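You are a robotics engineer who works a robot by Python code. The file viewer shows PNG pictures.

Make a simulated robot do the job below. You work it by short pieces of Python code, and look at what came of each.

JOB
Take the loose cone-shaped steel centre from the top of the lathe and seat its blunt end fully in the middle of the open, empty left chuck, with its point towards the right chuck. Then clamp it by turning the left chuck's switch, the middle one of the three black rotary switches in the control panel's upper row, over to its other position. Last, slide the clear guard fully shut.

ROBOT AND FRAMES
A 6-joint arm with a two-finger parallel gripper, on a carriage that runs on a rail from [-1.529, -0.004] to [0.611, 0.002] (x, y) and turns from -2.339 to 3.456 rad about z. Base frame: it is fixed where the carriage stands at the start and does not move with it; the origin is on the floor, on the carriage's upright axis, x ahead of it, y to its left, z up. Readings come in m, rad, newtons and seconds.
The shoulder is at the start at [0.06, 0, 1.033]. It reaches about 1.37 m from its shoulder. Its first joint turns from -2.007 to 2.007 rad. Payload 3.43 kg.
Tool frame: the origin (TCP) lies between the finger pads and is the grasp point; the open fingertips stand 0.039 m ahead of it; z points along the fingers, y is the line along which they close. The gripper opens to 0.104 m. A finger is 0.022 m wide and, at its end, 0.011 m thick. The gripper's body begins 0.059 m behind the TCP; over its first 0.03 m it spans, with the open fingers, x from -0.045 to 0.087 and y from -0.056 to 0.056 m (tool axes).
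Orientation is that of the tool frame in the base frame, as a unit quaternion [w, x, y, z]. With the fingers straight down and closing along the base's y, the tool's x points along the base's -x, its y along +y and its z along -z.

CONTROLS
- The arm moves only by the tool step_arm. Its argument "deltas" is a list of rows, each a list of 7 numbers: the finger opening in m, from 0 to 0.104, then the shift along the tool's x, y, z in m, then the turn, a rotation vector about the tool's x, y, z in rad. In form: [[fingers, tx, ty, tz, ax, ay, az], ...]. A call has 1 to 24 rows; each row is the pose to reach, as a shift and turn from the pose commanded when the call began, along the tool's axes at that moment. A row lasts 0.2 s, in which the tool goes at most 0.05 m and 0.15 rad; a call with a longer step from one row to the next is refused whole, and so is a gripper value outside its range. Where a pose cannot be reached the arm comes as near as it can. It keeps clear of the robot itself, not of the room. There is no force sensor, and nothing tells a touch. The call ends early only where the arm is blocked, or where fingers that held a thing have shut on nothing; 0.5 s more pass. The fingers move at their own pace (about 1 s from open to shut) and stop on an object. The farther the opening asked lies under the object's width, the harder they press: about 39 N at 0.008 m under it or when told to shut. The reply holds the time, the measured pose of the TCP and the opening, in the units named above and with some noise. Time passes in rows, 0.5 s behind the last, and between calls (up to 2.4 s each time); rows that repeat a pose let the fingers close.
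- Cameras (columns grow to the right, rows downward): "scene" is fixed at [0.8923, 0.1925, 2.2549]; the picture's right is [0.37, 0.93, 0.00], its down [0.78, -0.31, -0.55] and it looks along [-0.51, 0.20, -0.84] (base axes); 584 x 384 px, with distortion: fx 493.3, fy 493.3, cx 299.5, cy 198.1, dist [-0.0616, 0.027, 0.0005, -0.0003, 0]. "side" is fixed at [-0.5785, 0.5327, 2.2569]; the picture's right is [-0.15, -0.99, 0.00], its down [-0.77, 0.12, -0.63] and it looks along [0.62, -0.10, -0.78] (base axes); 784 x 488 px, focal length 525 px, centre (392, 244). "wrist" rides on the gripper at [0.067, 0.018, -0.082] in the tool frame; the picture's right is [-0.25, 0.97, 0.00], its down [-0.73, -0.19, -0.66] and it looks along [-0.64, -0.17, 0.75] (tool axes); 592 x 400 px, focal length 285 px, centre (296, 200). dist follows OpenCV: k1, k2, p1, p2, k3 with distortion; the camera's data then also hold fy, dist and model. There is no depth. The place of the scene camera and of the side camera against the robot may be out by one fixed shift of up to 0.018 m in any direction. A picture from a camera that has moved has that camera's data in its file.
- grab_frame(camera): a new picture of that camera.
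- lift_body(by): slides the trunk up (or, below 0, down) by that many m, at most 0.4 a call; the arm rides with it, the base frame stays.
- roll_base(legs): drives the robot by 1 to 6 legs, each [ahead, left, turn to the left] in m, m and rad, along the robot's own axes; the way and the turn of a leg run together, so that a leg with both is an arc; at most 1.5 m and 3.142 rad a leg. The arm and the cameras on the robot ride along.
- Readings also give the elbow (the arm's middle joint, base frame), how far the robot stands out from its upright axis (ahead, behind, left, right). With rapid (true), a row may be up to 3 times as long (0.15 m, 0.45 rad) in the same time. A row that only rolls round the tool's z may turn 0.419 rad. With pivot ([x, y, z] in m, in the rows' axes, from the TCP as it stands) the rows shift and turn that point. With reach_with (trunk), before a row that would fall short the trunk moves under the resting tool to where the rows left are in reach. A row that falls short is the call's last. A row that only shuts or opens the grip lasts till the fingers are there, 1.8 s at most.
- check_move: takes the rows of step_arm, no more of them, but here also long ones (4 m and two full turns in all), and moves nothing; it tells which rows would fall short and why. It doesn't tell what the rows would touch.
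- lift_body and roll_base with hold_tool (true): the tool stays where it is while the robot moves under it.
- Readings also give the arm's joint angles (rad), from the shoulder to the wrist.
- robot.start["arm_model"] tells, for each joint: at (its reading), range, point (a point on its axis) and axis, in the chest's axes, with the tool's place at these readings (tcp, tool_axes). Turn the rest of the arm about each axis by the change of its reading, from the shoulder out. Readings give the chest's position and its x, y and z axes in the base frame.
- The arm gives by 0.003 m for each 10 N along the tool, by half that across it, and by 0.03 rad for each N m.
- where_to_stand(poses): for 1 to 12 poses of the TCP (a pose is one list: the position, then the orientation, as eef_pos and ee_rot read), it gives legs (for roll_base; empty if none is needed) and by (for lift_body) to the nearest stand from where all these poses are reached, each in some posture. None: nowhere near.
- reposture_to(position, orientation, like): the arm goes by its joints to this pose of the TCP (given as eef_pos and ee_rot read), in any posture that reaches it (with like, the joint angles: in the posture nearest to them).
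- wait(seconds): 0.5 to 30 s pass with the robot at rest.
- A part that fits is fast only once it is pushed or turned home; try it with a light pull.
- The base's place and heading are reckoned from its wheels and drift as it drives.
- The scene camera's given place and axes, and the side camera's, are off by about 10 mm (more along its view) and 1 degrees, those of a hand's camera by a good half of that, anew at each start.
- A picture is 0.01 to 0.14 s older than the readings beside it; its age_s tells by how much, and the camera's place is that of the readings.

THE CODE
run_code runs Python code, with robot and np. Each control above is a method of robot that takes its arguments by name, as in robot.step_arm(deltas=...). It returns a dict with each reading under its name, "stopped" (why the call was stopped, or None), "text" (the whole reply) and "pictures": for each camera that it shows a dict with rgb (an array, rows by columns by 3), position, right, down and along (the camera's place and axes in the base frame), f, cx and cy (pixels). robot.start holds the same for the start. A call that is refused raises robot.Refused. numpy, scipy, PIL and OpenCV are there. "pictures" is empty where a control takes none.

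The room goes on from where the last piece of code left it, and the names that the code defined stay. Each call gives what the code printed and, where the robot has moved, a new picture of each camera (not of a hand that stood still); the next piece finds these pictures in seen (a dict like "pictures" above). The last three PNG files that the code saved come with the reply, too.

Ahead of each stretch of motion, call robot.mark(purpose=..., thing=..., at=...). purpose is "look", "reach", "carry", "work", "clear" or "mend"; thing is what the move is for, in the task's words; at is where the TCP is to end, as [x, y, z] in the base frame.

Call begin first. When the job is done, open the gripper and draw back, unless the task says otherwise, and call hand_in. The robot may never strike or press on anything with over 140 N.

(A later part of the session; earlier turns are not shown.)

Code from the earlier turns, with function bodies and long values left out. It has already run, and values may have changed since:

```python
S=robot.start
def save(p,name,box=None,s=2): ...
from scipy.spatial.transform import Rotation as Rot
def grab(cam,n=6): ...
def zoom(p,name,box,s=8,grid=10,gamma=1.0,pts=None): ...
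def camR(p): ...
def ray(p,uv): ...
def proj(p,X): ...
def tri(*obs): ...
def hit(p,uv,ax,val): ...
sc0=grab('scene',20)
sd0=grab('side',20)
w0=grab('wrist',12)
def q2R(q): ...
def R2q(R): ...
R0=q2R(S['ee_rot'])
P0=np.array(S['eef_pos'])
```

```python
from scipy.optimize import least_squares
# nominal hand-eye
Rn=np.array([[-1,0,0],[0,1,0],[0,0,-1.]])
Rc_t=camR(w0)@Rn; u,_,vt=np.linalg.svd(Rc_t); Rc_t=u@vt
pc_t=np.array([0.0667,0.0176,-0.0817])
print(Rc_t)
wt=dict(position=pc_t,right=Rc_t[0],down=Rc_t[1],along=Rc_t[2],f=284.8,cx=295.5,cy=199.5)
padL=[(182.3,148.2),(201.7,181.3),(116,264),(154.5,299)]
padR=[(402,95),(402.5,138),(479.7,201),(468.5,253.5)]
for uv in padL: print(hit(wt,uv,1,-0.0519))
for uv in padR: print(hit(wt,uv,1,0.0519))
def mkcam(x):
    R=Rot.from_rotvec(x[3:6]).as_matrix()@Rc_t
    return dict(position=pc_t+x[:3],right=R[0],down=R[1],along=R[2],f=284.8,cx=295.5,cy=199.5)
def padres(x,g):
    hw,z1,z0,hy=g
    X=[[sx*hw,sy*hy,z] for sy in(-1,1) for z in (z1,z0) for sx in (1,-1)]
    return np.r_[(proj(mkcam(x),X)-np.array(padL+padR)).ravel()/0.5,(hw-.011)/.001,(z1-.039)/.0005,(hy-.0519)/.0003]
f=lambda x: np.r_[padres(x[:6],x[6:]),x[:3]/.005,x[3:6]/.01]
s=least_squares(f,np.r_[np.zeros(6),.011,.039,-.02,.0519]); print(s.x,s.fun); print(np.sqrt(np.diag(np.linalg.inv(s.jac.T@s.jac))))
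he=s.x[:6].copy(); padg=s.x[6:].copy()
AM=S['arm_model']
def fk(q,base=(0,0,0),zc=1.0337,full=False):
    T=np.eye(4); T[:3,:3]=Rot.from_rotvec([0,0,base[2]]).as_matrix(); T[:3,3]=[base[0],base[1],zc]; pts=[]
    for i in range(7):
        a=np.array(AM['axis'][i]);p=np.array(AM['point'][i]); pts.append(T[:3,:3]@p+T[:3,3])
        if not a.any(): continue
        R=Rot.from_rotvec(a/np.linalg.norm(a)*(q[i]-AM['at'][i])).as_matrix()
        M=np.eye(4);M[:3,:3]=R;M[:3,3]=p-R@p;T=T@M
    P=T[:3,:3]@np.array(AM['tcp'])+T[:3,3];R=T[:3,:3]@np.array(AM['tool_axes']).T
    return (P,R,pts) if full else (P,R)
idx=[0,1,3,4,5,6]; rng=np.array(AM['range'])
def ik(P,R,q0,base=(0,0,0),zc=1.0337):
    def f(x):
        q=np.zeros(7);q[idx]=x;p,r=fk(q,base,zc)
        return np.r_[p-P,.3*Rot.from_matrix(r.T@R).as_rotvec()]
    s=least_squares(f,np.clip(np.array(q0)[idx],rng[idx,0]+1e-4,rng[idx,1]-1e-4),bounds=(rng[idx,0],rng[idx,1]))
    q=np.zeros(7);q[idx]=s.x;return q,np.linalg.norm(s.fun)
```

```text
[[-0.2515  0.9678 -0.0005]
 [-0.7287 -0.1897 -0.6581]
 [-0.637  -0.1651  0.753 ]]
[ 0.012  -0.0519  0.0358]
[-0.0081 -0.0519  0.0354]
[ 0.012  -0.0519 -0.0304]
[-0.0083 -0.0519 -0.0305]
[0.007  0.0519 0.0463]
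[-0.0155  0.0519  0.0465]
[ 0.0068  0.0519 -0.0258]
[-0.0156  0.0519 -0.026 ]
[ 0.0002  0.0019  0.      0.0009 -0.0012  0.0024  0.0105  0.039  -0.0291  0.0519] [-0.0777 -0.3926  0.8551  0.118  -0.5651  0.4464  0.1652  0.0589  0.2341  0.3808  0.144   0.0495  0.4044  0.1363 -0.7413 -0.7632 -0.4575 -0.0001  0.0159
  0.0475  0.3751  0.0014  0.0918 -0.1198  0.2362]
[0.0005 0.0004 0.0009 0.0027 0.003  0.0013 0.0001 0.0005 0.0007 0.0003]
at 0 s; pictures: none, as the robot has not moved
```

```python
def frame(z,x):
    z=np.array(z,float);z/=np.linalg.norm(z);x=np.array(x,float);x-=z*(x@z);x/=np.linalg.norm(x);return np.c_[x,np.cross(z,x),z]
Z=np.array([0,0,1.])
def Rpick(psi,al):
    h=np.array([np.cos(psi),np.sin(psi),0]);return frame(h*np.cos(al)-Z*np.sin(al),-h*np.sin(al)-Z*np.cos(al))
def Rins(al): return frame([-np.sin(al),0,-np.cos(al)],[-np.cos(al),0,np.sin(al)])
from scipy.spatial.transform import Slerp
al=np.radians(60)
q0=S['joint angles']
for psi in (30,50,70):
    Rp=Rpick(np.radians(psi),al);Pp=np.array([.538,.59,1.293])-.039*Rp[:,2]
    q,e=ik(Pp,Rp,q0);print('pick',psi,q,e)
    Ri=Rins(al);Pi=np.array([-.1,.69,1.092])-.039*Ri[:,2]
    sl=Slerp([0,1],Rot.from_matrix([Rp,Ri]))
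    for t,P in zip((0,.3,.6,.9,1,1),(Pp+[0,0,.08],[.35,.6,1.42],[.15,.64,1.38],[.03,.68,1.22],Pi+[.05,0,0],Pi)):
        q,e=ik(np.array(P),sl(t).as_matrix(),q);print('  ',q,round(e,4),fk(q,full=True)[2][3],fk(q,full=True)[2][5])
for x in ([0,0,1],[0,0,-1],[1,0,0],[-1,0,0]):
    Rs=frame([0,1,0],x);qq,e=ik(np.array([.573,.39,1.09]),Rs,q);print('sw',x,qq,e)
```

```text
pick 30 [-0.9605  0.2505  0.      1.8163 -0.3696  0.6258  0.6886] 6.229907528308304e-14
   [-0.9605  0.2149  0.      1.6864 -0.3048  0.7821  0.604 ] 0.0 [0.1703 0.1577 1.698 ] [0.4283 0.5266 1.5925]
   [-1.111   0.2065  0.      1.6086  0.0313  1.2242  0.728 ] 0.0 [0.1429 0.1675 1.6995] [0.3459 0.5775 1.6333]
   [-1.2956  0.2493  0.      1.6762  0.4298  1.3514  0.946 ] 0.0 [0.1185 0.2071 1.6909] [0.24   0.6378 1.5747]
   [-1.3723  0.4344  0.      1.9032  0.9328  1.2488  0.7879] 0.0 [0.1255 0.326  1.6401] [0.1972 0.6823 1.3544]
   [-1.4133  0.5801  0.      2.0071  1.154   1.2094  0.5894] 0.0 [0.1254 0.4119 1.5854] [0.1695 0.69   1.2187]
   [-1.4846  0.5746  0.      2.0209  1.2123  1.1717  0.5964] 0.0 [0.0956 0.4125 1.5877] [0.1195 0.69   1.2187]
pick 50 [-0.8932  0.2371  0.      1.8364 -0.0198  0.5448  0.0349] 1.0254891766412836e-09
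   [-0.8932  0.2008  0.      1.7064 -0.0157  0.7111  0.0298] 0.0 [0.1748 0.1427 1.7006] [0.4566 0.4929 1.5925]
   [-1.0858  0.1997  0.      1.6218  0.1158  1.1978  0.4266] 0.0 [0.145  0.1614 1.7008] [0.3581 0.5658 1.6316]
   [-1.2884  0.2514  0.      1.6783  0.4534  1.3582  0.7816] 0.0 [0.1203 0.208  1.6905] [0.2448 0.6373 1.5724]
   [-1.3716  0.4373  0.      1.9006  0.9323  1.2588  0.7497] 0.0 [0.1261 0.3277 1.6391] [0.198  0.6839 1.3533]
   [-1.4133  0.5801  0.      2.0071  1.154   1.2094  0.5894] 0.0 [0.1254 0.4119 1.5854] [0.1695 0.69   1.2187]
   [-1.4846  0.5746  0.      2.0209  1.2123  1.1717  0.5964] 0.0 [0.0956 0.4125 1.5877] [0.1195 0.69   1.2187]
pick 70 [-0.8253  0.2481  0.      1.8199  0.3427  0.6121 -0.6318] 1.5664277148166263e-13
   [-0.8253  0.2124  0.      1.69    0.2811  0.7699 -0.5521] 0.0 [0.1894 0.1402 1.6984] [0.4947 0.4709 1.5925]
   [-1.0573  0.203   0.      1.623   0.2113  1.2102  0.119 ] 0.0 [0.1506 0.1608 1.7002] [0.375  0.5587 1.629 ]
   [-1.2788  0.2568  0.      1.6782  0.4842  1.3767  0.6148] 0.0 [0.1234 0.2109 1.6893] [0.2518 0.6383 1.5688]
   [-1.3703  0.441   0.      1.8981  0.9342  1.2711  0.7103] 0.0 [0.127  0.3298 1.6379] [0.1993 0.6855 1.3516]
   [-1.4133  0.5801  0.      2.0071  1.154   1.2094  0.5894] 0.0 [0.1254 0.4119 1.5854] [0.1695 0.69   1.2187]
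   [-1.4846  0.5746  0.      2.0209  1.2123  1.1717  0.5964] 0.0 [0.0956 0.4125 1.5877] [0.1195 0.69   1.2187]
sw [0, 0, 1] [-0.3296  0.6699  0.      2.4042  1.8998  1.5489  0.0639] 1.7304115015582948e-09
sw [0, 0, -1] [-0.3295  0.6698  0.      2.4039 -1.2419 -1.5487  0.0642] 6.578246134167606e-10
sw [1, 0, 0] [-0.3296  0.6698  0.      2.4041  1.8998  1.5489  1.6348] 4.4024600560005255e-12
sw [-1, 0, 0] [-0.3296  0.6699  0.      2.4041  1.8998  1.5489 -1.5068] 2.1079817885906276e-08
at 0 s; pictures: none, as the robot has not moved
```

```python
print('pole',tri((sc0,(197,202)),(sd0,(489,392))),tri((sc0,(154,70)),(sd0,(527,273))))
from scipy.interpolate import PchipInterpolator, CubicSpline
cmd=dict(P=np.array([0.8109,0.0036,1.4073]),R=Rn.copy(),w=0.104)
last=S
def row(P,R,w,ref=None):
    ref=ref or cmd
    return [float(w)]+list(map(float,ref['R'].T@(np.array(P)-ref['P'])))+list(map(float,Rot.from_matrix(ref['R'].T@R).as_rotvec()))
def plan(wps,v=0.04,om=0.12,ease=True):
    Ps=np.array([cmd['P']]+[w[0] for w in wps],float);Rs=Rot.from_matrix([cmd['R']]+[w[1] for w in wps]);ws=[cmd['w']]
    for w in wps: ws.append(w[2] if len(w)>2 else ws[-1])
    d=np.maximum(np.maximum(np.linalg.norm(np.diff(Ps,axis=0),axis=1)/v,(Rs[:-1].inv()*Rs[1:]).magnitude()/om),1e-3)
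    t=np.r_[0,np.cumsum(d)];fp=PchipInterpolator(t,Ps);fr=Slerp(t,Rs)
    tt=np.linspace(0,t[-1],600);pp=fp(tt);rr=fr(tt)
    c=np.r_[0,np.cumsum(np.maximum(np.linalg.norm(np.diff(pp,axis=0),axis=1)/v,(rr[:-1].inv()*rr[1:]).magnitude()/om)+1e-9)]
    n=1
    while True:
        sp=np.array([min(1,(i+1)/2.5,(n-i)/2.5) for i in range(n)]) if ease else np.ones(n)
        if sp.sum()>=c[-1]-1e-4:break
        n+=1
    ts=np.clip(np.interp(np.cumsum(sp)/sp.sum()*c[-1],c,tt),0,t[-1])
    return [(fp(x),fr(x).as_matrix(),float(np.interp(x,t,ws))) for x in ts]
def run(poses,quiet=False,**kw):
    global last
    for i in range(0,len(poses),24):
        ch=poses[i:i+24]
        last=robot.step_arm(deltas=[row(*p) for p in ch],**kw)
        cmd.update(P=np.array(ch[-1][0]),R=ch[-1][1],w=ch[-1][2])
        if last['stopped']: print('STOPPED',last['stopped']);print(last['text']);return last
    if not quiet:
        print(last['text']);print('err',np.array(last['eef_pos'])-cmd['P'],Rot.from_matrix(q2R(last['ee_rot'])@cmd['R'].T).as_rotvec())
    return last
def chk(poses): print(robot.check_move(deltas=[row(p[0],p[1],p[2] if len(p)>2 else cmd['w']) for p in poses])['text'])
psi=np.radians(55);Rp=Rpick(psi,al);h=np.array([np.cos(psi),np.sin(psi),0])
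Pp=np.array([.538,.59,1.293])-.039*Rp[:,2]
sl=Slerp([0,1],Rot.from_matrix([Rp,Ri]))
chk([(Pp-.17*h+[0,0,.04],Rp),(Pp,Rp)]+[(np.array(P),sl(t).as_matrix()) for t,P in zip((0,.3,.6,.9,1,1),(Pp+[0,0,.08],[.35,.6,1.42],[.15,.64,1.38],[.03,.68,1.22],Pi+[.05,0,0],Pi))])
```

```text
pole (array([-0.0422,  0.1951,  0.9036]), [0.0096, 0.0096]) (array([-0.0497,  0.1995,  1.4622]), [0.0026, 0.0026])
would fall short: row 1, 2, 3, 4, 5, 6, 7, 8 (row 1: the arm would meet the robot's body; short by 0.268 m and 0.506 rad; another posture of the arm reaches the last pose; with reach_with the robot looks for a place from which the rows are in reach)
at 0 s; pictures: scene, wrist, side
```

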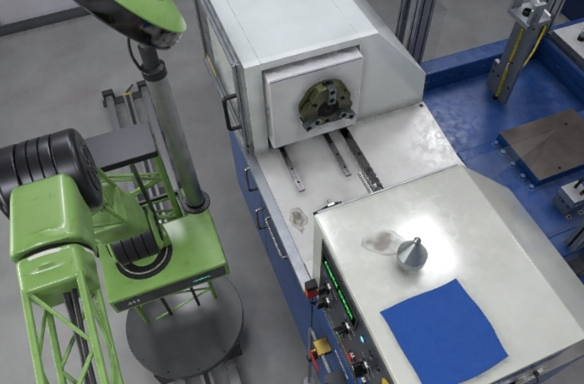

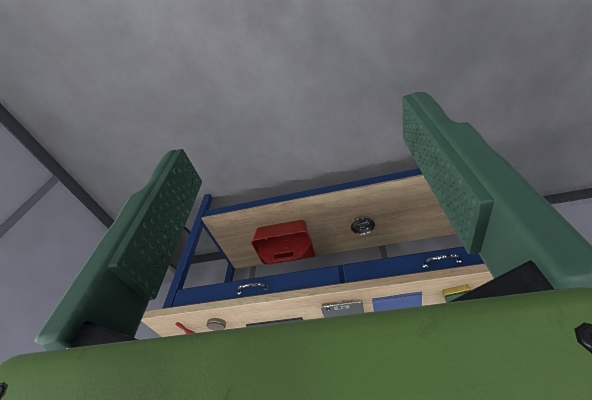

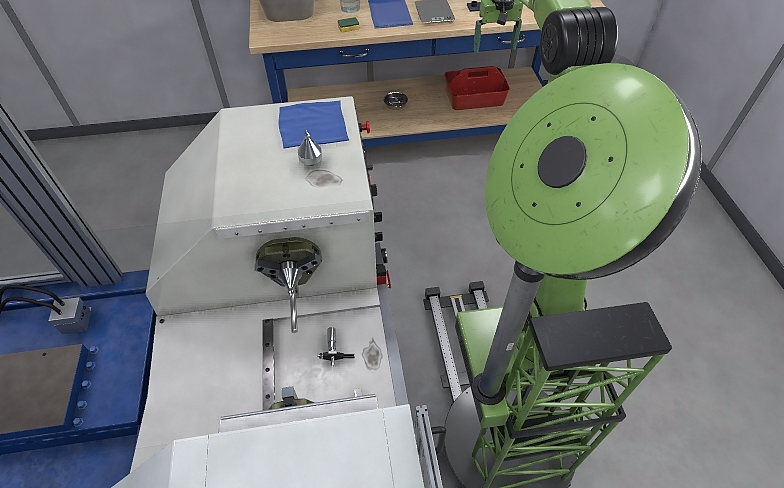

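```python
print('plat corner',tri((sc0,(226,263)),(sd0,(458,313))))
def pose(P,R): return list(map(float,P))+R2q(R)
A=[pose(Pp-.17*h+[0,0,.04],Rp),pose(Pp,Rp),pose(Pp+[0,0,.08],Rp)]
B=[pose([.15,.64,1.38],sl(.6).as_matrix()),pose(Pi+[.05,0,0],Ri),pose(Pi,Ri)]
C=[pose([.573,.39,1.09],frame([0,1,0],[0,0,1])),pose([.573,.30,1.09],frame([0,1,0],[0,0,1]))]
D=[pose([-.205,.36,1.09],frame([0,1,-.5],[0,0,1])),pose([.33,.36,1.09],frame([0,1,-.5],[0,0,1]))]
for n,L in dict(A=A,B=B,AB=A+B,C=C,ABC=A+B+C,D=D,ALL=A+B+C+D).items():
    r=robot.where_to_stand(poses=L);print(n,r['text'])
for bx in (0,.1,.2):
  for hd in (0.9,1.2,1.5):
    b=(bx,0,hd);print(b)
    for P,R,qs in ((Pp-.17*h+[0,0,.04],Rp,q0),(Pp,Rp,q0),(Pi,Ri,[0,.5,0,2,1.2,1.2,.6]),(np.array([.573,.39,1.09]),frame([0,1,0],[0,0,1]),[1,.67,0,2.4,1.9,1.5,0])):
        print('   ',*ik(P,R,qs,b))
```

```text
plat corner (array([0.2079, 0.2202, 0.911 ]), [0.0074, 0.0074])
A legs: [[0.0, 0.0, 0.524]]
by: 0.0
B legs: []
by: 0.2
AB legs: None
by: None
C legs: []
by: 0.0
ABC legs: None
by: None
D legs: None
by: None
ALL legs: None
by: None
(0, 0, 0.9)
    [ 0.1633 -0.042   0.      2.0957  0.2019  0.5846 -0.3631] 4.0790001146387973e-10
    [ 0.1019  0.2112  0.      1.8744  0.1564  0.5436 -0.2744] 1.1125344031096452e-12
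    [-0.5435  0.5353  0.      2.1192  1.2029  1.1697  0.5286] 6.040862899128223e-14
    [0.6646 0.6727 0.     2.3854 1.8055 1.5513 0.0813] 1.0617803499252743e-09
(0, 0, 1.2)
    [ 0.501  -0.0337  0.      2.087   0.2332  0.5922 -0.4217] 5.592771063949703e-13
    [ 0.43    0.2175  0.      1.8652  0.1814  0.5505 -0.3199] 2.812400724936937e-09
    [-0.2177  0.5296  0.      2.1337  1.1853  1.1776  0.515 ] 1.5905938151390089e-09
    [0.9864 0.6773 0.     2.3569 1.7833 1.548  0.1051] 1.4041853657788778e-13
(0, 0, 1.5)
    [ 0.8318 -0.0179  0.      2.0701  0.2576  0.5999 -0.4684] 1.3736157074485824e-08
    [ 0.7539  0.2309  0.      1.8456  0.2009  0.5606 -0.3565] 6.267089579229074e-11
    [0.1103 0.5288 0.     2.1358 1.163  1.189  0.5083] 4.545921927414771e-10
    [1.2994 0.6836 0.     2.3215 1.7696 1.5436 0.1339] 4.6693250563096616e-14
(0.1, 0, 0.9)
    [-0.0153 -0.1415  0.      2.1912  0.0414  0.5692 -0.0734] 2.189270533479975e-10
    [-0.0291  0.124   0.      1.995   0.0321  0.4995 -0.0547] 1.4268669001858675e-14
    [-0.6983  0.531   0.      2.1301  1.3329  1.0991  0.5454] 2.3121898695661463e-12
    [ 0.6158  0.6525  0.      2.5656  1.8347  1.5882 -0.0738] 0.010554038587349294
(0.1, 0, 1.2)
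    [ 0.3313 -0.1372  0.      2.1875  0.0844  0.5713 -0.15  ] 3.954076196897989e-12
    [ 0.3032  0.1273  0.      1.9906  0.0656  0.5019 -0.1121] 1.0044149799919694e-10
    [-0.3742  0.5232  0.      2.15    1.3187  1.1069  0.5293] 2.1889975973424955e-14
    [ 0.9411  0.6559  0.      2.5656  1.8285  1.5911 -0.0772] 0.0002824591650799969
(0.1, 0, 1.5)
    [ 0.6721 -0.1244  0.      2.176   0.1216  0.5737 -0.2167] 1.2761459748554933e-09
    [ 0.6321  0.1382  0.      1.9762  0.0946  0.5075 -0.1624] 8.267876537151968e-13
    [-0.0464  0.52    0.      2.1581  1.2979  1.1176  0.5204] 9.715106937750611e-09
    [ 1.2582  0.6572  0.      2.5319  1.8125  1.5821 -0.0461] 2.3836138706300062e-07
(0.2, 0, 0.9)
    [-0.2601 -0.2194  0.      2.255  -0.1774  0.5986  0.3211] 7.152409280422713e-11
    [-0.1918  0.0515  0.      2.0861 -0.1406  0.4884  0.2388] 2.609280821561506e-10
    [-0.8519  0.5401  0.      2.1073  1.4541  1.0308  0.5753] 5.355915820386925e-10
    [ 0.5595  0.6191  0.      2.5656  1.746   1.5505 -0.0402] 0.08785856806619968
(0.2, 0, 1.2)
    [ 0.0946 -0.2217  0.      2.2568 -0.1303  0.5916  0.2346] 2.632702083934992e-10
    [ 0.1445  0.0509  0.      2.0868 -0.1027  0.4845  0.1739] 6.521037305046986e-13
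    [-0.5305  0.5302  0.      2.1322  1.4449  1.0388  0.5565] 1.020560140566089e-11
    [ 0.8917  0.6244  0.      2.5656  1.7315  1.5547 -0.046 ] 0.07825136134289211
(0.2, 0, 1.5)
    [ 0.4473 -0.2143  0.      2.2511 -0.084   0.5848  0.1506] 1.177655520496835e-12
    [ 0.4788  0.0585  0.      2.0777 -0.0659  0.4836  0.1115] 1.1563579737627439e-08
    [-0.2043  0.5247  0.      2.1462  1.4274  1.0496  0.5449] 5.274658510893598e-09
    [ 1.2116  0.6306  0.      2.5656  1.7353  1.5607 -0.0527] 0.06567319271391953
at 0 s; pictures: scene, wrist, side
```

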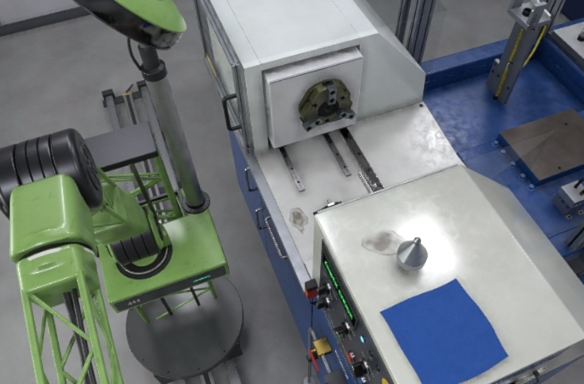

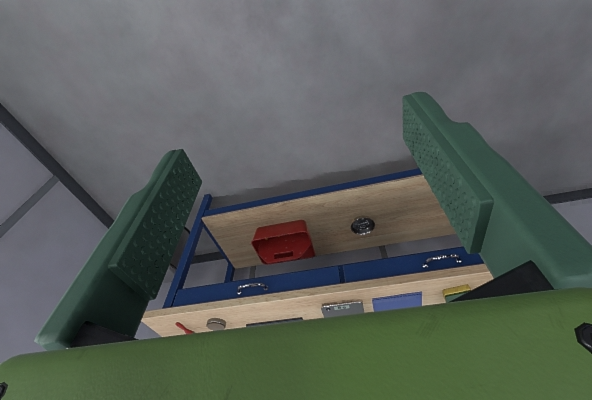

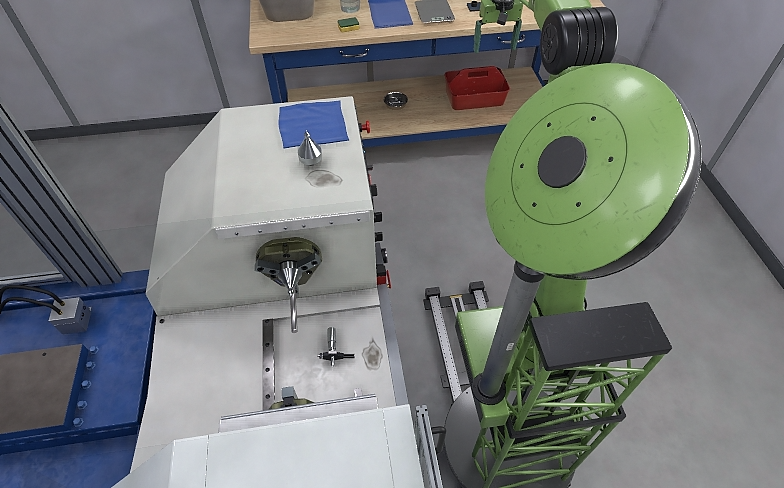

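```python
def virt(P,R,b,dz=0):
    M=Rot.from_rotvec([0,0,-b[2]]).as_matrix();return M@(np.array(P)-[b[0],b[1],dz]),M@R
seq=[(Pp-.14*h+[0,0,.04],Rp),(Pp,Rp)]+[(np.array(P),sl(t).as_matrix()) for t,P in zip((0,.3,.6,.9,1,1),(Pp+[0,0,.08],[.35,.65,1.42],[.15,.68,1.38],[.03,.69,1.22],Pi+[.05,0,0],Pi))]
for dz in (0,.1):
 for bx in (-.15,-.07,0):
  for hd in (0.7,0.9,1.1,1.3):
    b=(bx,0,hd);print(dz,b,end=' ')
    print(robot.check_move(deltas=[row(*virt(P,R,b,dz),.104) for P,R in seq])['text'][:150])
```

```text
0 (-0.15, 0, 0.7) would fall short: row 6, 7, 8 (row 6: the arm would meet the robot's body; short by 0.197 m and 0.541 rad; no clear posture reaches the last pose from
0 (-0.15, 0, 0.9) every row is in reach
0 (-0.15, 0, 1.1) would fall short: row 1, 2, 3, 4 (row 1: the arm would meet the robot's body; short by 0.098 m and 0.157 rad; another posture of the arm reaches the l
0 (-0.15, 0, 1.3) would fall short: row 1, 2, 3, 4, 5 (row 1: the arm would meet the robot's body; short by 0.234 m and 0.279 rad; another posture of the arm reaches th
0 (-0.07, 0, 0.7) would fall short: row 5, 6, 7, 8 (row 5: the arm would meet the robot's body; short by 0.11 m and 0.279 rad; no clear posture reaches the last pose fr
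0 (-0.07, 0, 0.9) would fall short: row 8 (row 8: the arm would meet the robot's body; short by 0.048 m and 0.0 rad; no clear posture reaches the last pose from here; w
0 (-0.07, 0, 1.1) would fall short: row 1, 2, 3 (row 1: the arm would meet the robot's body; short by 0.048 m and 0.07 rad; another posture of the arm reaches the last 
0 (-0.07, 0, 1.3) would fall short: row 1, 2, 3, 4 (row 1: the arm would meet the robot's body; short by 0.171 m and 0.244 rad; another posture of the arm reaches the l
0 (0, 0, 0.7) would fall short: row 5, 6, 7, 8 (row 5: the arm would meet the robot's body; short by 0.203 m and 0.541 rad; no clear posture reaches the last pose f
0 (0, 0, 0.9) would fall short: row 6, 7, 8 (row 6: the arm would meet the robot's body; short by 0.144 m and 0.384 rad; no clear posture reaches the last pose from
0 (0, 0, 1.1) every row is in reach
0 (0, 0, 1.3) would fall short: row 1, 2, 3, 4 (row 1: the arm would meet the robot's body; short by 0.118 m and 0.192 rad; another posture of the arm reaches the l
0.1 (-0.15, 0, 0.7) would fall short: row 6, 7, 8 (row 6: the arm would meet the robot's body; short by 0.197 m and 0.541 rad; no clear posture reaches the last pose from
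0.1 (-0.15, 0, 0.9) every row is in reach
0.1 (-0.15, 0, 1.1) would fall short: row 1, 2, 3, 4 (row 1: the arm would meet the robot's body; short by 0.105 m and 0.157 rad; another posture of the arm reaches the l
0.1 (-0.15, 0, 1.3) would fall short: row 1, 2, 3, 4, 5 (row 1: the arm would meet the robot's body; short by 0.242 m and 0.279 rad; another posture of the arm reaches th
0.1 (-0.07, 0, 0.7) would fall short: row 5, 6, 7, 8 (row 5: the arm would meet the robot's body; short by 0.11 m and 0.279 rad; no clear posture reaches the last pose fr
0.1 (-0.07, 0, 0.9) would fall short: row 8 (row 8: the arm would meet the robot's body; short by 0.047 m and 0.0 rad; no clear posture reaches the last pose from here; w
0.1 (-0.07, 0, 1.1) would fall short: row 1, 2, 3 (row 1: the arm would meet the robot's body; short by 0.052 m and 0.07 rad; another posture of the arm reaches the last 
0.1 (-0.07, 0, 1.3) would fall short: row 1, 2, 3, 4 (row 1: the arm would meet the robot's body; short by 0.179 m and 0.244 rad; another posture of the arm reaches the l
0.1 (0, 0, 0.7) would fall short: row 5, 6, 7, 8 (row 5: the arm would meet the robot's body; short by 0.202 m and 0.541 rad; no clear posture reaches the last pose f
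0.1 (0, 0, 0.9) would fall short: row 6, 7, 8 (row 6: the arm would meet the robot's body; short by 0.14 m and 0.367 rad; no clear posture reaches the last pose from 
0.1 (0, 0, 1.1) every row is in reach
0.1 (0, 0, 1.3) would fall short: row 1, 2, 3, 4 (row 1: the arm would meet the robot's body; short by 0.124 m and 0.192 rad; another posture of the arm reaches the l
at 0 s; pictures: scene, wrist, side
```

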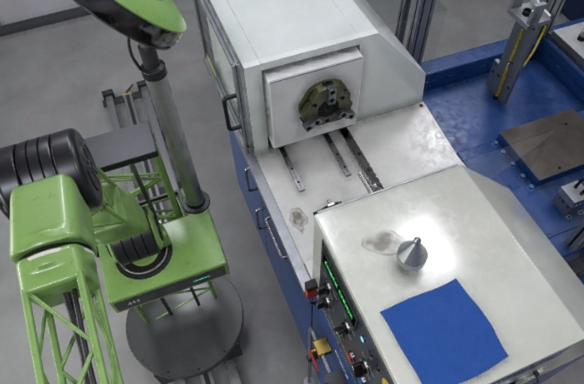

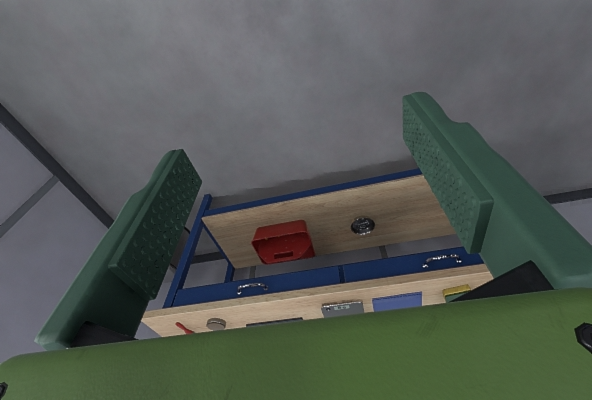

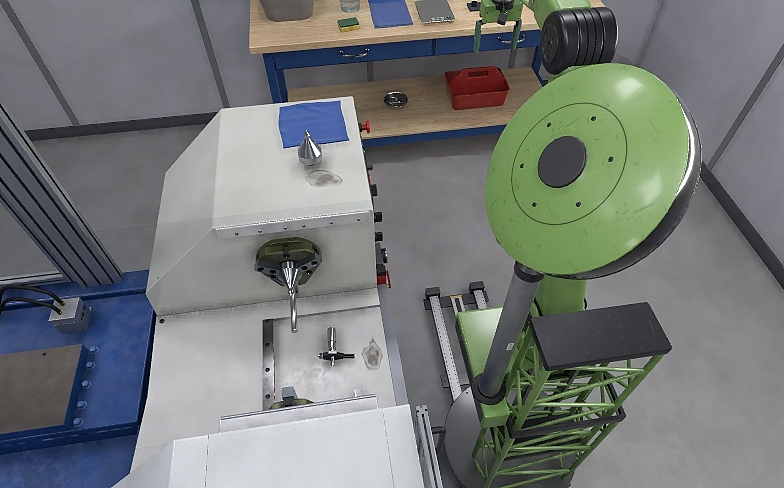

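```python
robot.mark(purpose='reach',thing='cone-shaped steel centre',at=[float(x) for x in Pp])
last=robot.roll_base(legs=[[0,0,0.6]]);print(last['text'])
def sync(r=None):
    r=r or last; cmd.update(P=np.array(r['eef_pos']),R=q2R(r['ee_rot']))
sync()
def wcam(n=8):
    p=grab('wrist',n)
    u,_,vt=np.linalg.svd(camR(p)); Rw=u@vt
    Rt=Rw.T@Rc_t; Pt=p['position']-Rt@pc_t
    p['Pt']=Pt;p['Rt']=Rt;p['cmdP']=cmd['P'].copy();p['cmdR']=cmd['R'].copy();p['rd']=last
    return recal(p)
def recal(p,x=None):
    c=mkcam(he if x is None else x);q=dict(p);Rt=p['Rt']
    q.update(position=p['Pt']+Rt@c['position'],right=Rt@c['right'],down=Rt@c['down'],along=Rt@c['along'],cx=295.5,cy=199.5);return q
w1=wcam();print(w1['Pt'])
```

```text
t: 1.9
eef_pos: [0.6674, 0.4606, 1.4064]
ee_rot: [0.0, -0.295, 0.956, -0.001]
width: 0.1038
joint angles: [-0.005, 0.367, 0.0, 1.391, -0.003, 1.384, 0.007]
elbow: [0.2876, 0.1985, 1.6648]
trunk travel left (down, up): [-0.648, 0.342]
robot x, y, heading: [-0.0036, 0.0002, 0.595]
stands out: [0.856, 1.531, 1.1, 0.583]
chest position: [-0.0005, -0.0001, 1.0337]
chest axes: [[0.8259, 0.5638, 0.0001], [-0.5638, 0.8259, -0.0003], [-0.0002, 0.0002, 1.0]]
[0.669  0.4607 1.4078]
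at 2 s; pictures: scene, wrist, side
```

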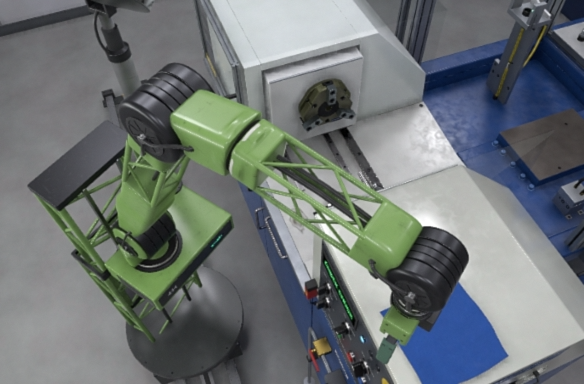

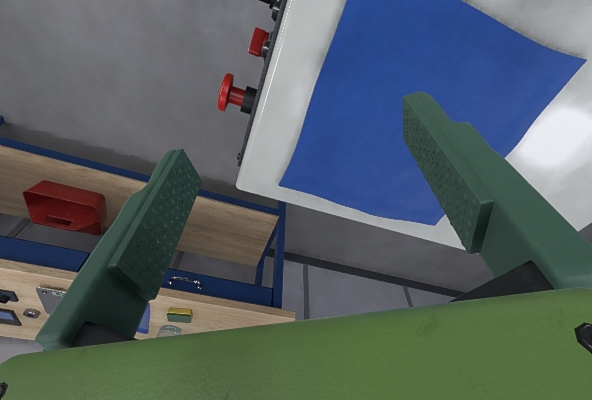

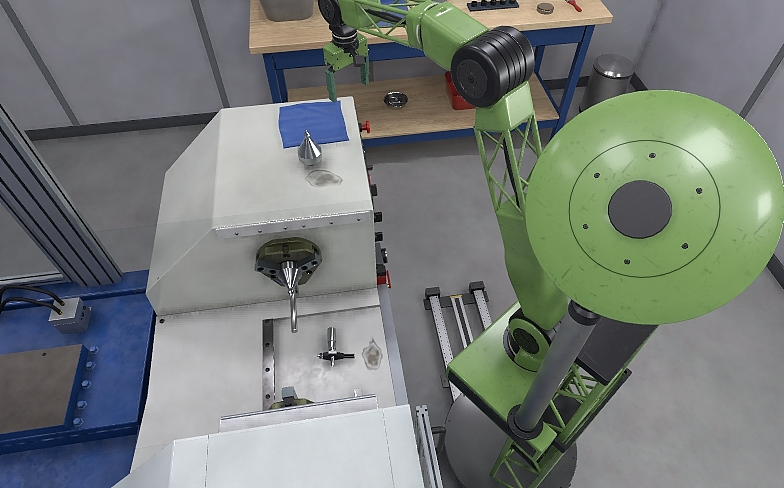

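```python
Mz=Rot.from_rotvec([0,0,0.599]).as_matrix()
cmd.update(P=Mz@np.array([0.8109,0.0036,1.4073]),R=Mz@Rn)
sc1=grab('scene');sd1=grab('side')
Rmid=Slerp([0,1],Rot.from_matrix([cmd['R'],Rp]))(.65).as_matrix()
ps=plan([([.54,.45,1.385],Rmid),(Pp-.11*h+[0,0,.03],Rp)]);print(len(ps));chk(ps)
run(ps)
w2=wcam();print(w2['Pt']-cmd['P'])
zoom(w2,'a.png',(180,20,420,220),5)
```

```text
8
every row is in reach
t: 3.9
eef_pos: [0.4642, 0.4848, 1.3563]
ee_rot: [0.23, -0.446, 0.857, 0.116]
width: 0.1038
joint angles: [-0.202, 0.049, 0.0, 2.018, 0.14, 0.565, -0.26]
elbow: [0.1032, 0.0909, 1.7205]
joints allow a turn about the tool's z of: [3.142, -2.618]
trunk travel left (down, up): [-0.648, 0.342]
robot x, y, heading: [-0.0036, 0.0002, 0.595]
stands out: [0.771, 1.532, 1.099, 0.583]
chest position: [-0.0002, -0.0004, 1.0337]
chest axes: [[0.826, 0.5636, 0.0001], [-0.5636, 0.826, 0.0002], [0.0, -0.0002, 1.0]]
err [ 0.0005  0.0009 -0.0005] [-0.0057 -0.0038 -0.0019]
[ 0.001  -0.0001  0.001 ]
at 4 s; pictures: scene, wrist, side, a.png
```

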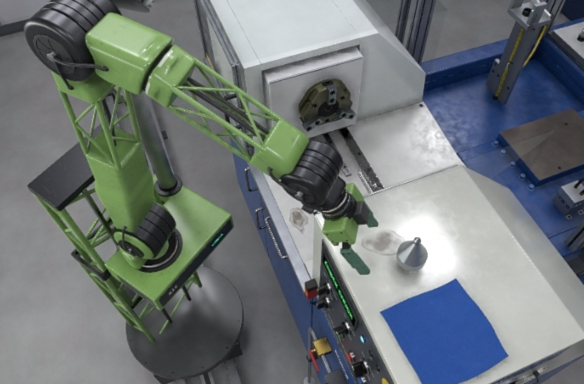

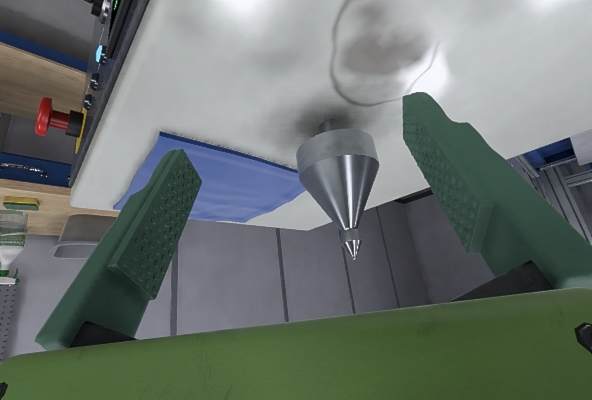

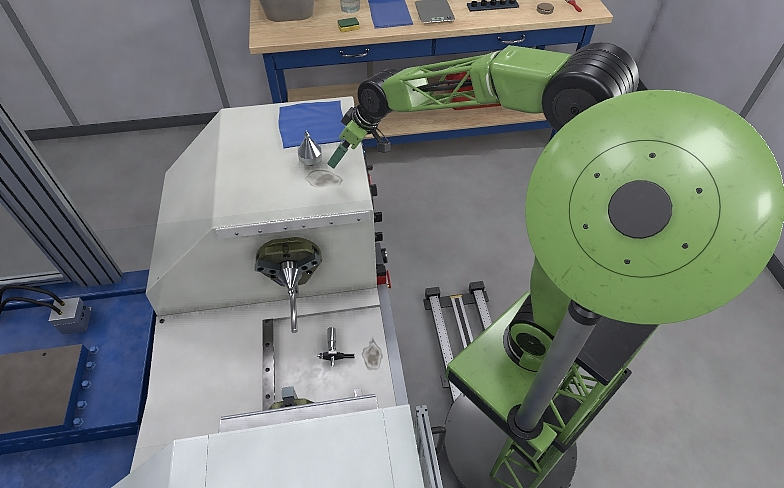

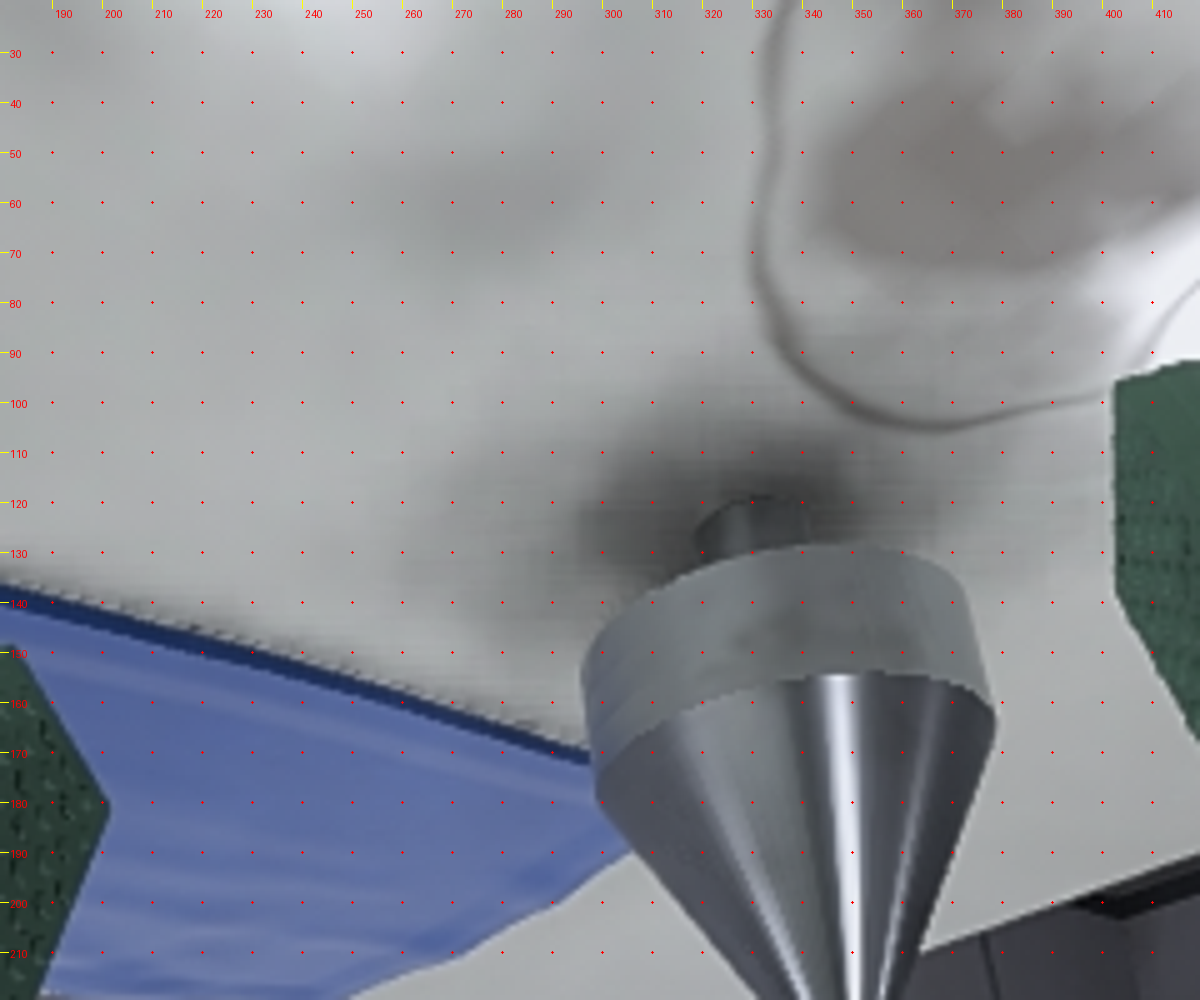

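```python
sc2=grab('scene');sd2=grab('side')
zoom(w2,'a.png',(280,105,400,270),8)
zoom(sd2,'b.png',(290,60,420,190),7)
print(tri((w2,(354.5,260)),(sc0,(417,238)),(sd0,(306,129.5))))
```

```text
(array([0.5312, 0.5933, 1.3747]), [0.0112, 0.0045, 0.0091])
at 4 s; pictures: a.png, b.png
```

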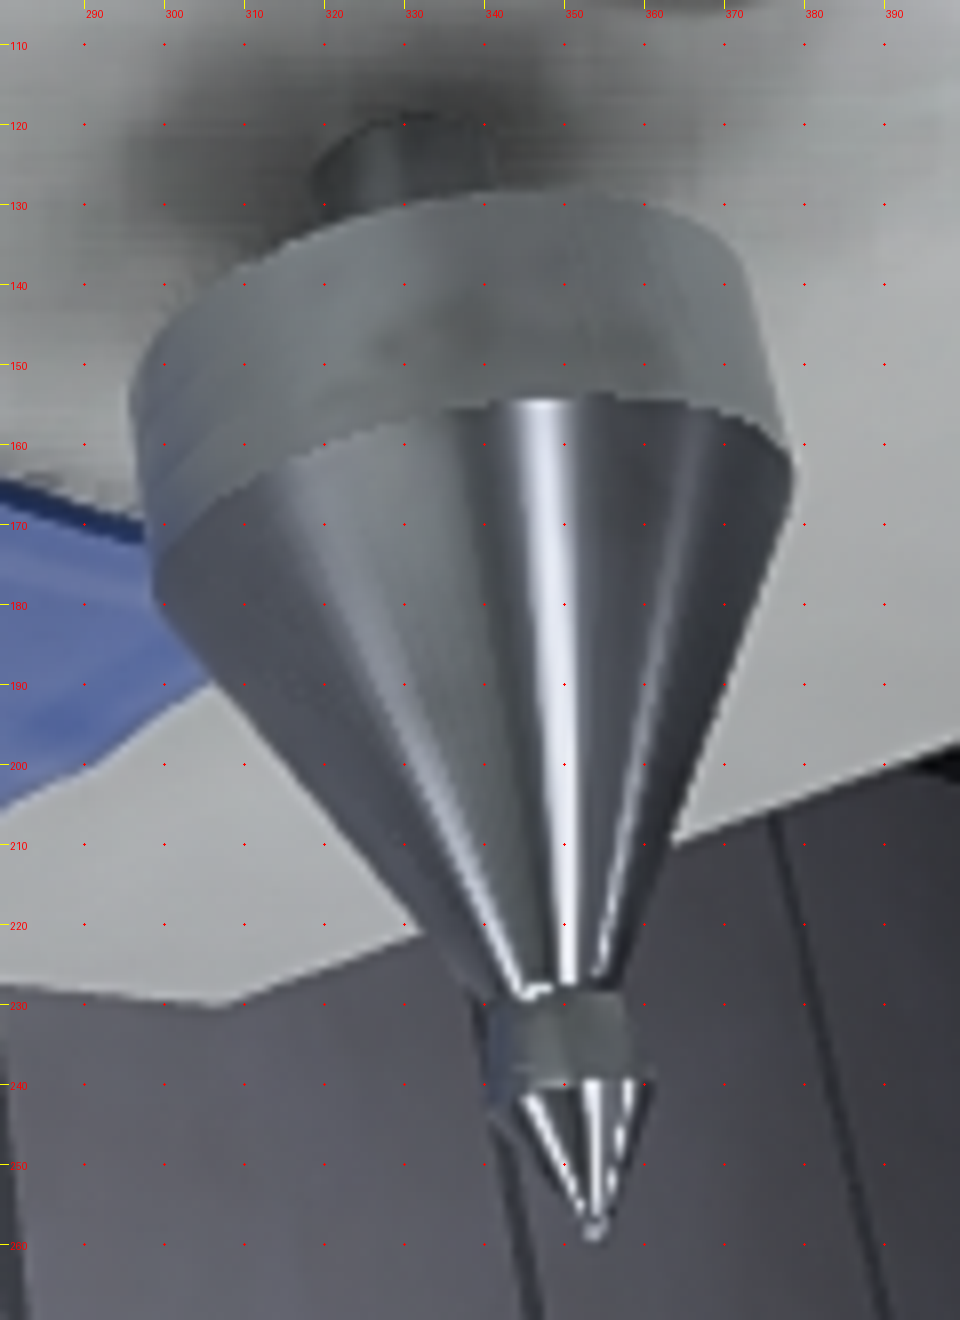

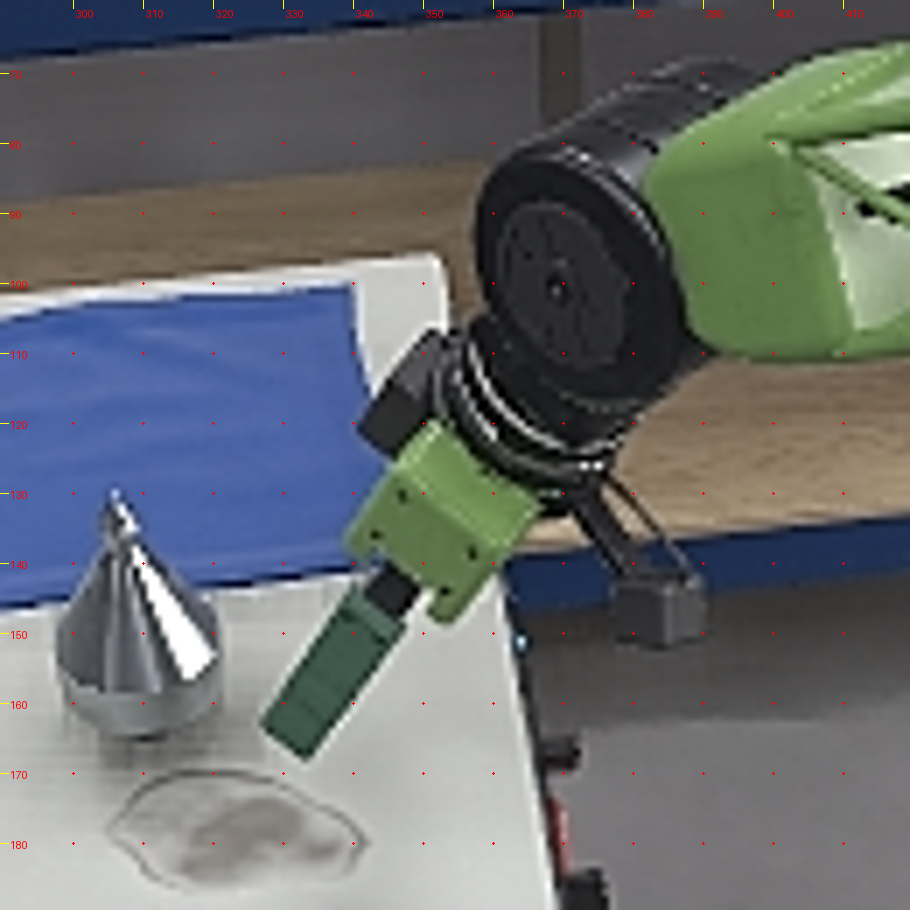

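```python
def circ(c,ax,r,n=360):
    ax=np.array(ax,float);ax/=np.linalg.norm(ax);u=np.cross(ax,[0.01,1,0.02]);u/=np.linalg.norm(u);v=np.cross(ax,u);t=np.linspace(0,2*np.pi,n+1)
    return np.array(c)+r*(np.outer(np.cos(t),u)+np.outer(np.sin(t),v))
def dpoly(pts,poly):
    pts=np.array(pts,float);a=poly[:-1];d=np.diff(poly,axis=0);out=[]
    for p in pts:
        t=np.clip(((p-a)*d).sum(1)/((d*d).sum(1)+1e-12),0,1);e=p-a-t[:,None]*d;n=np.linalg.norm(e,axis=1);i=n.argmin();out.append(n[i]*np.sign(d[i,0]*e[i,1]-d[i,1]*e[i,0]))
    return np.array(out)
def coneres(p,o,c,ax,g):
    R,T,Ls,rs,Ht=g;ax=np.array(ax,float);ax/=np.linalg.norm(ax);r=[]
    if 'bot' in o:r+=list(dpoly(o['bot'],proj(p,circ(c,ax,R))))
    if 'top' in o:r+=list(dpoly(o['top'],proj(p,circ(c+T*ax,ax,R))))
    if 'sp' in o:r+=list(dpoly(o['sp'],proj(p,circ(c-Ls*ax,ax,rs))))
    if 'tip' in o:r+=list(proj(p,c+Ht*ax)[0]-o['tip'])
    for uv in o.get('side',[]):
        oo,d=ray(p,uv);n=np.cross(d,ax);n/=np.linalg.norm(n);r.append((abs((c-oo)@n)-R)*p['f']/np.linalg.norm(c-oo))
    return np.array(r)
def Zp(box,s,L): return [(box[0]+x/s-.5,box[1]+y/s-.5) for x,y in L]
bx=(280,105)
o2=dict(bot=Zp(bx,8,[(150,343),(200,294),(260,255),(330,222),(400,203),(480,192),(570,191),(650,203),(710,232)]),
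 top=Zp(bx,8,[(200,516),(260,472),(340,434),(450,408),(540,399),(630,399),(720,412),(770,437)]),
 side=Zp(bx,8,[(133,430),(150,570),(757,320),(783,420)]),sp=Zp(bx,8,[(311,185),(335,149),(380,120),(430,112),(470,122),(493,148)]),tip=Zp(bx,8,[(595,1241)])[0])
f=lambda x:coneres(w2,o2,x[:3],Z,np.r_[.031,x[3:]])
s=least_squares(f,[.53,.595,1.28,.022,.02,.01,.094]);print(s.x,s.fun)
cone=s.x[:3].copy();cg=np.r_[.031,s.x[3:]]
print(hit(w1,(279,186),2,cone[2]-cg[2]+.003),hit(w2,(113,208),2,cone[2]-cg[2]+.003),tri((w1,(279,186)),(w2,(113,208))),tri((w1,(236,187)),(w2,(70,206))))
```

```text
[0.5115 0.5834 1.2854 0.0206 0.0234 0.0095 0.0872] [-0.0023 -0.1364  0.0269  0.3859  0.2405 -0.0513 -0.2192 -0.1149 -0.2677 -0.1491  0.282   0.6523  0.1683 -0.2918 -0.4667 -0.1711 -0.1068 -0.4008 -0.6572
  0.129   0.3289  0.2292  0.3649  0.4189 -0.0781 -0.0308  0.1816  0.0357  0.2233]
[0.7762 0.4834 1.265 ] [0.7685 0.4821 1.265 ] (array([0.7791, 0.4841, 1.2614]), [0.0001, 0.0001]) (array([0.7981, 0.4435, 1.2581]), [0.0004, 0.0004])
at 4 s; pictures: none, as the robot has not moved
```

```python
def graspP(c,R,h,dep=.006,gap=.002):
    c1=R@[-.011,0,.039];c2=R@[.011,0,.039]
    P=np.array(c)+h*(dep-c1@h);P[2]=c[2]+gap-c2[2];return P
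cest=w2['position']+(cone-w2['position'])*1.02;print(cest)
Pg=graspP(cest,Rp,h);print(Pg)
robot.mark(purpose='reach',thing='cone-shaped steel centre',at=[float(x) for x in Pg])
ps=plan([(Pg-.022*h+[0,0,.008],Rp)],v=.03);run(ps)
w3=wcam();print(w3['Pt']-cmd['P'])
def conepts(c,ax,g):
    R,T,Ls,rs,Ht=g;ax=np.array(ax,float)
    return np.r_[circ(c,ax,R,60),circ(c+T*ax,ax,R,60),circ(c-Ls*ax,ax,rs,24),[c+Ht*ax]]
zoom(w3,'a.png',(215,85,395,350),5,pts=proj(w3,conepts(cest,Z,cg*1.02)))
```

```text
[0.5139 0.5868 1.2832]
[0.5006 0.5679 1.3245]
t: 5.3
eef_pos: [0.4874, 0.5499, 1.3318]
ee_rot: [0.228, -0.447, 0.857, 0.116]
width: 0.1038
joint angles: [-0.251, 0.152, 0.0, 1.943, 0.101, 0.532, -0.185]
elbow: [0.1474, 0.1482, 1.7057]
joints allow a turn about the tool's z of: [3.142, -2.793]
trunk travel left (down, up): [-0.648, 0.342]
robot x, y, heading: [-0.0036, 0.0002, 0.595]
stands out: [0.771, 1.532, 1.099, 0.583]
chest position: [-0.0004, -0.0004, 1.0337]
chest axes: [[0.826, 0.5636, 0.0001], [-0.5636, 0.826, 0.0001], [-0.0001, -0.0001, 1.0]]
err [-0.0006 -0.     -0.0007] [-0.0079 -0.0006  0.0003]
[ 0.0008  0.001  -0.0002]
at 5 s; pictures: scene, wrist, side, a.png
```

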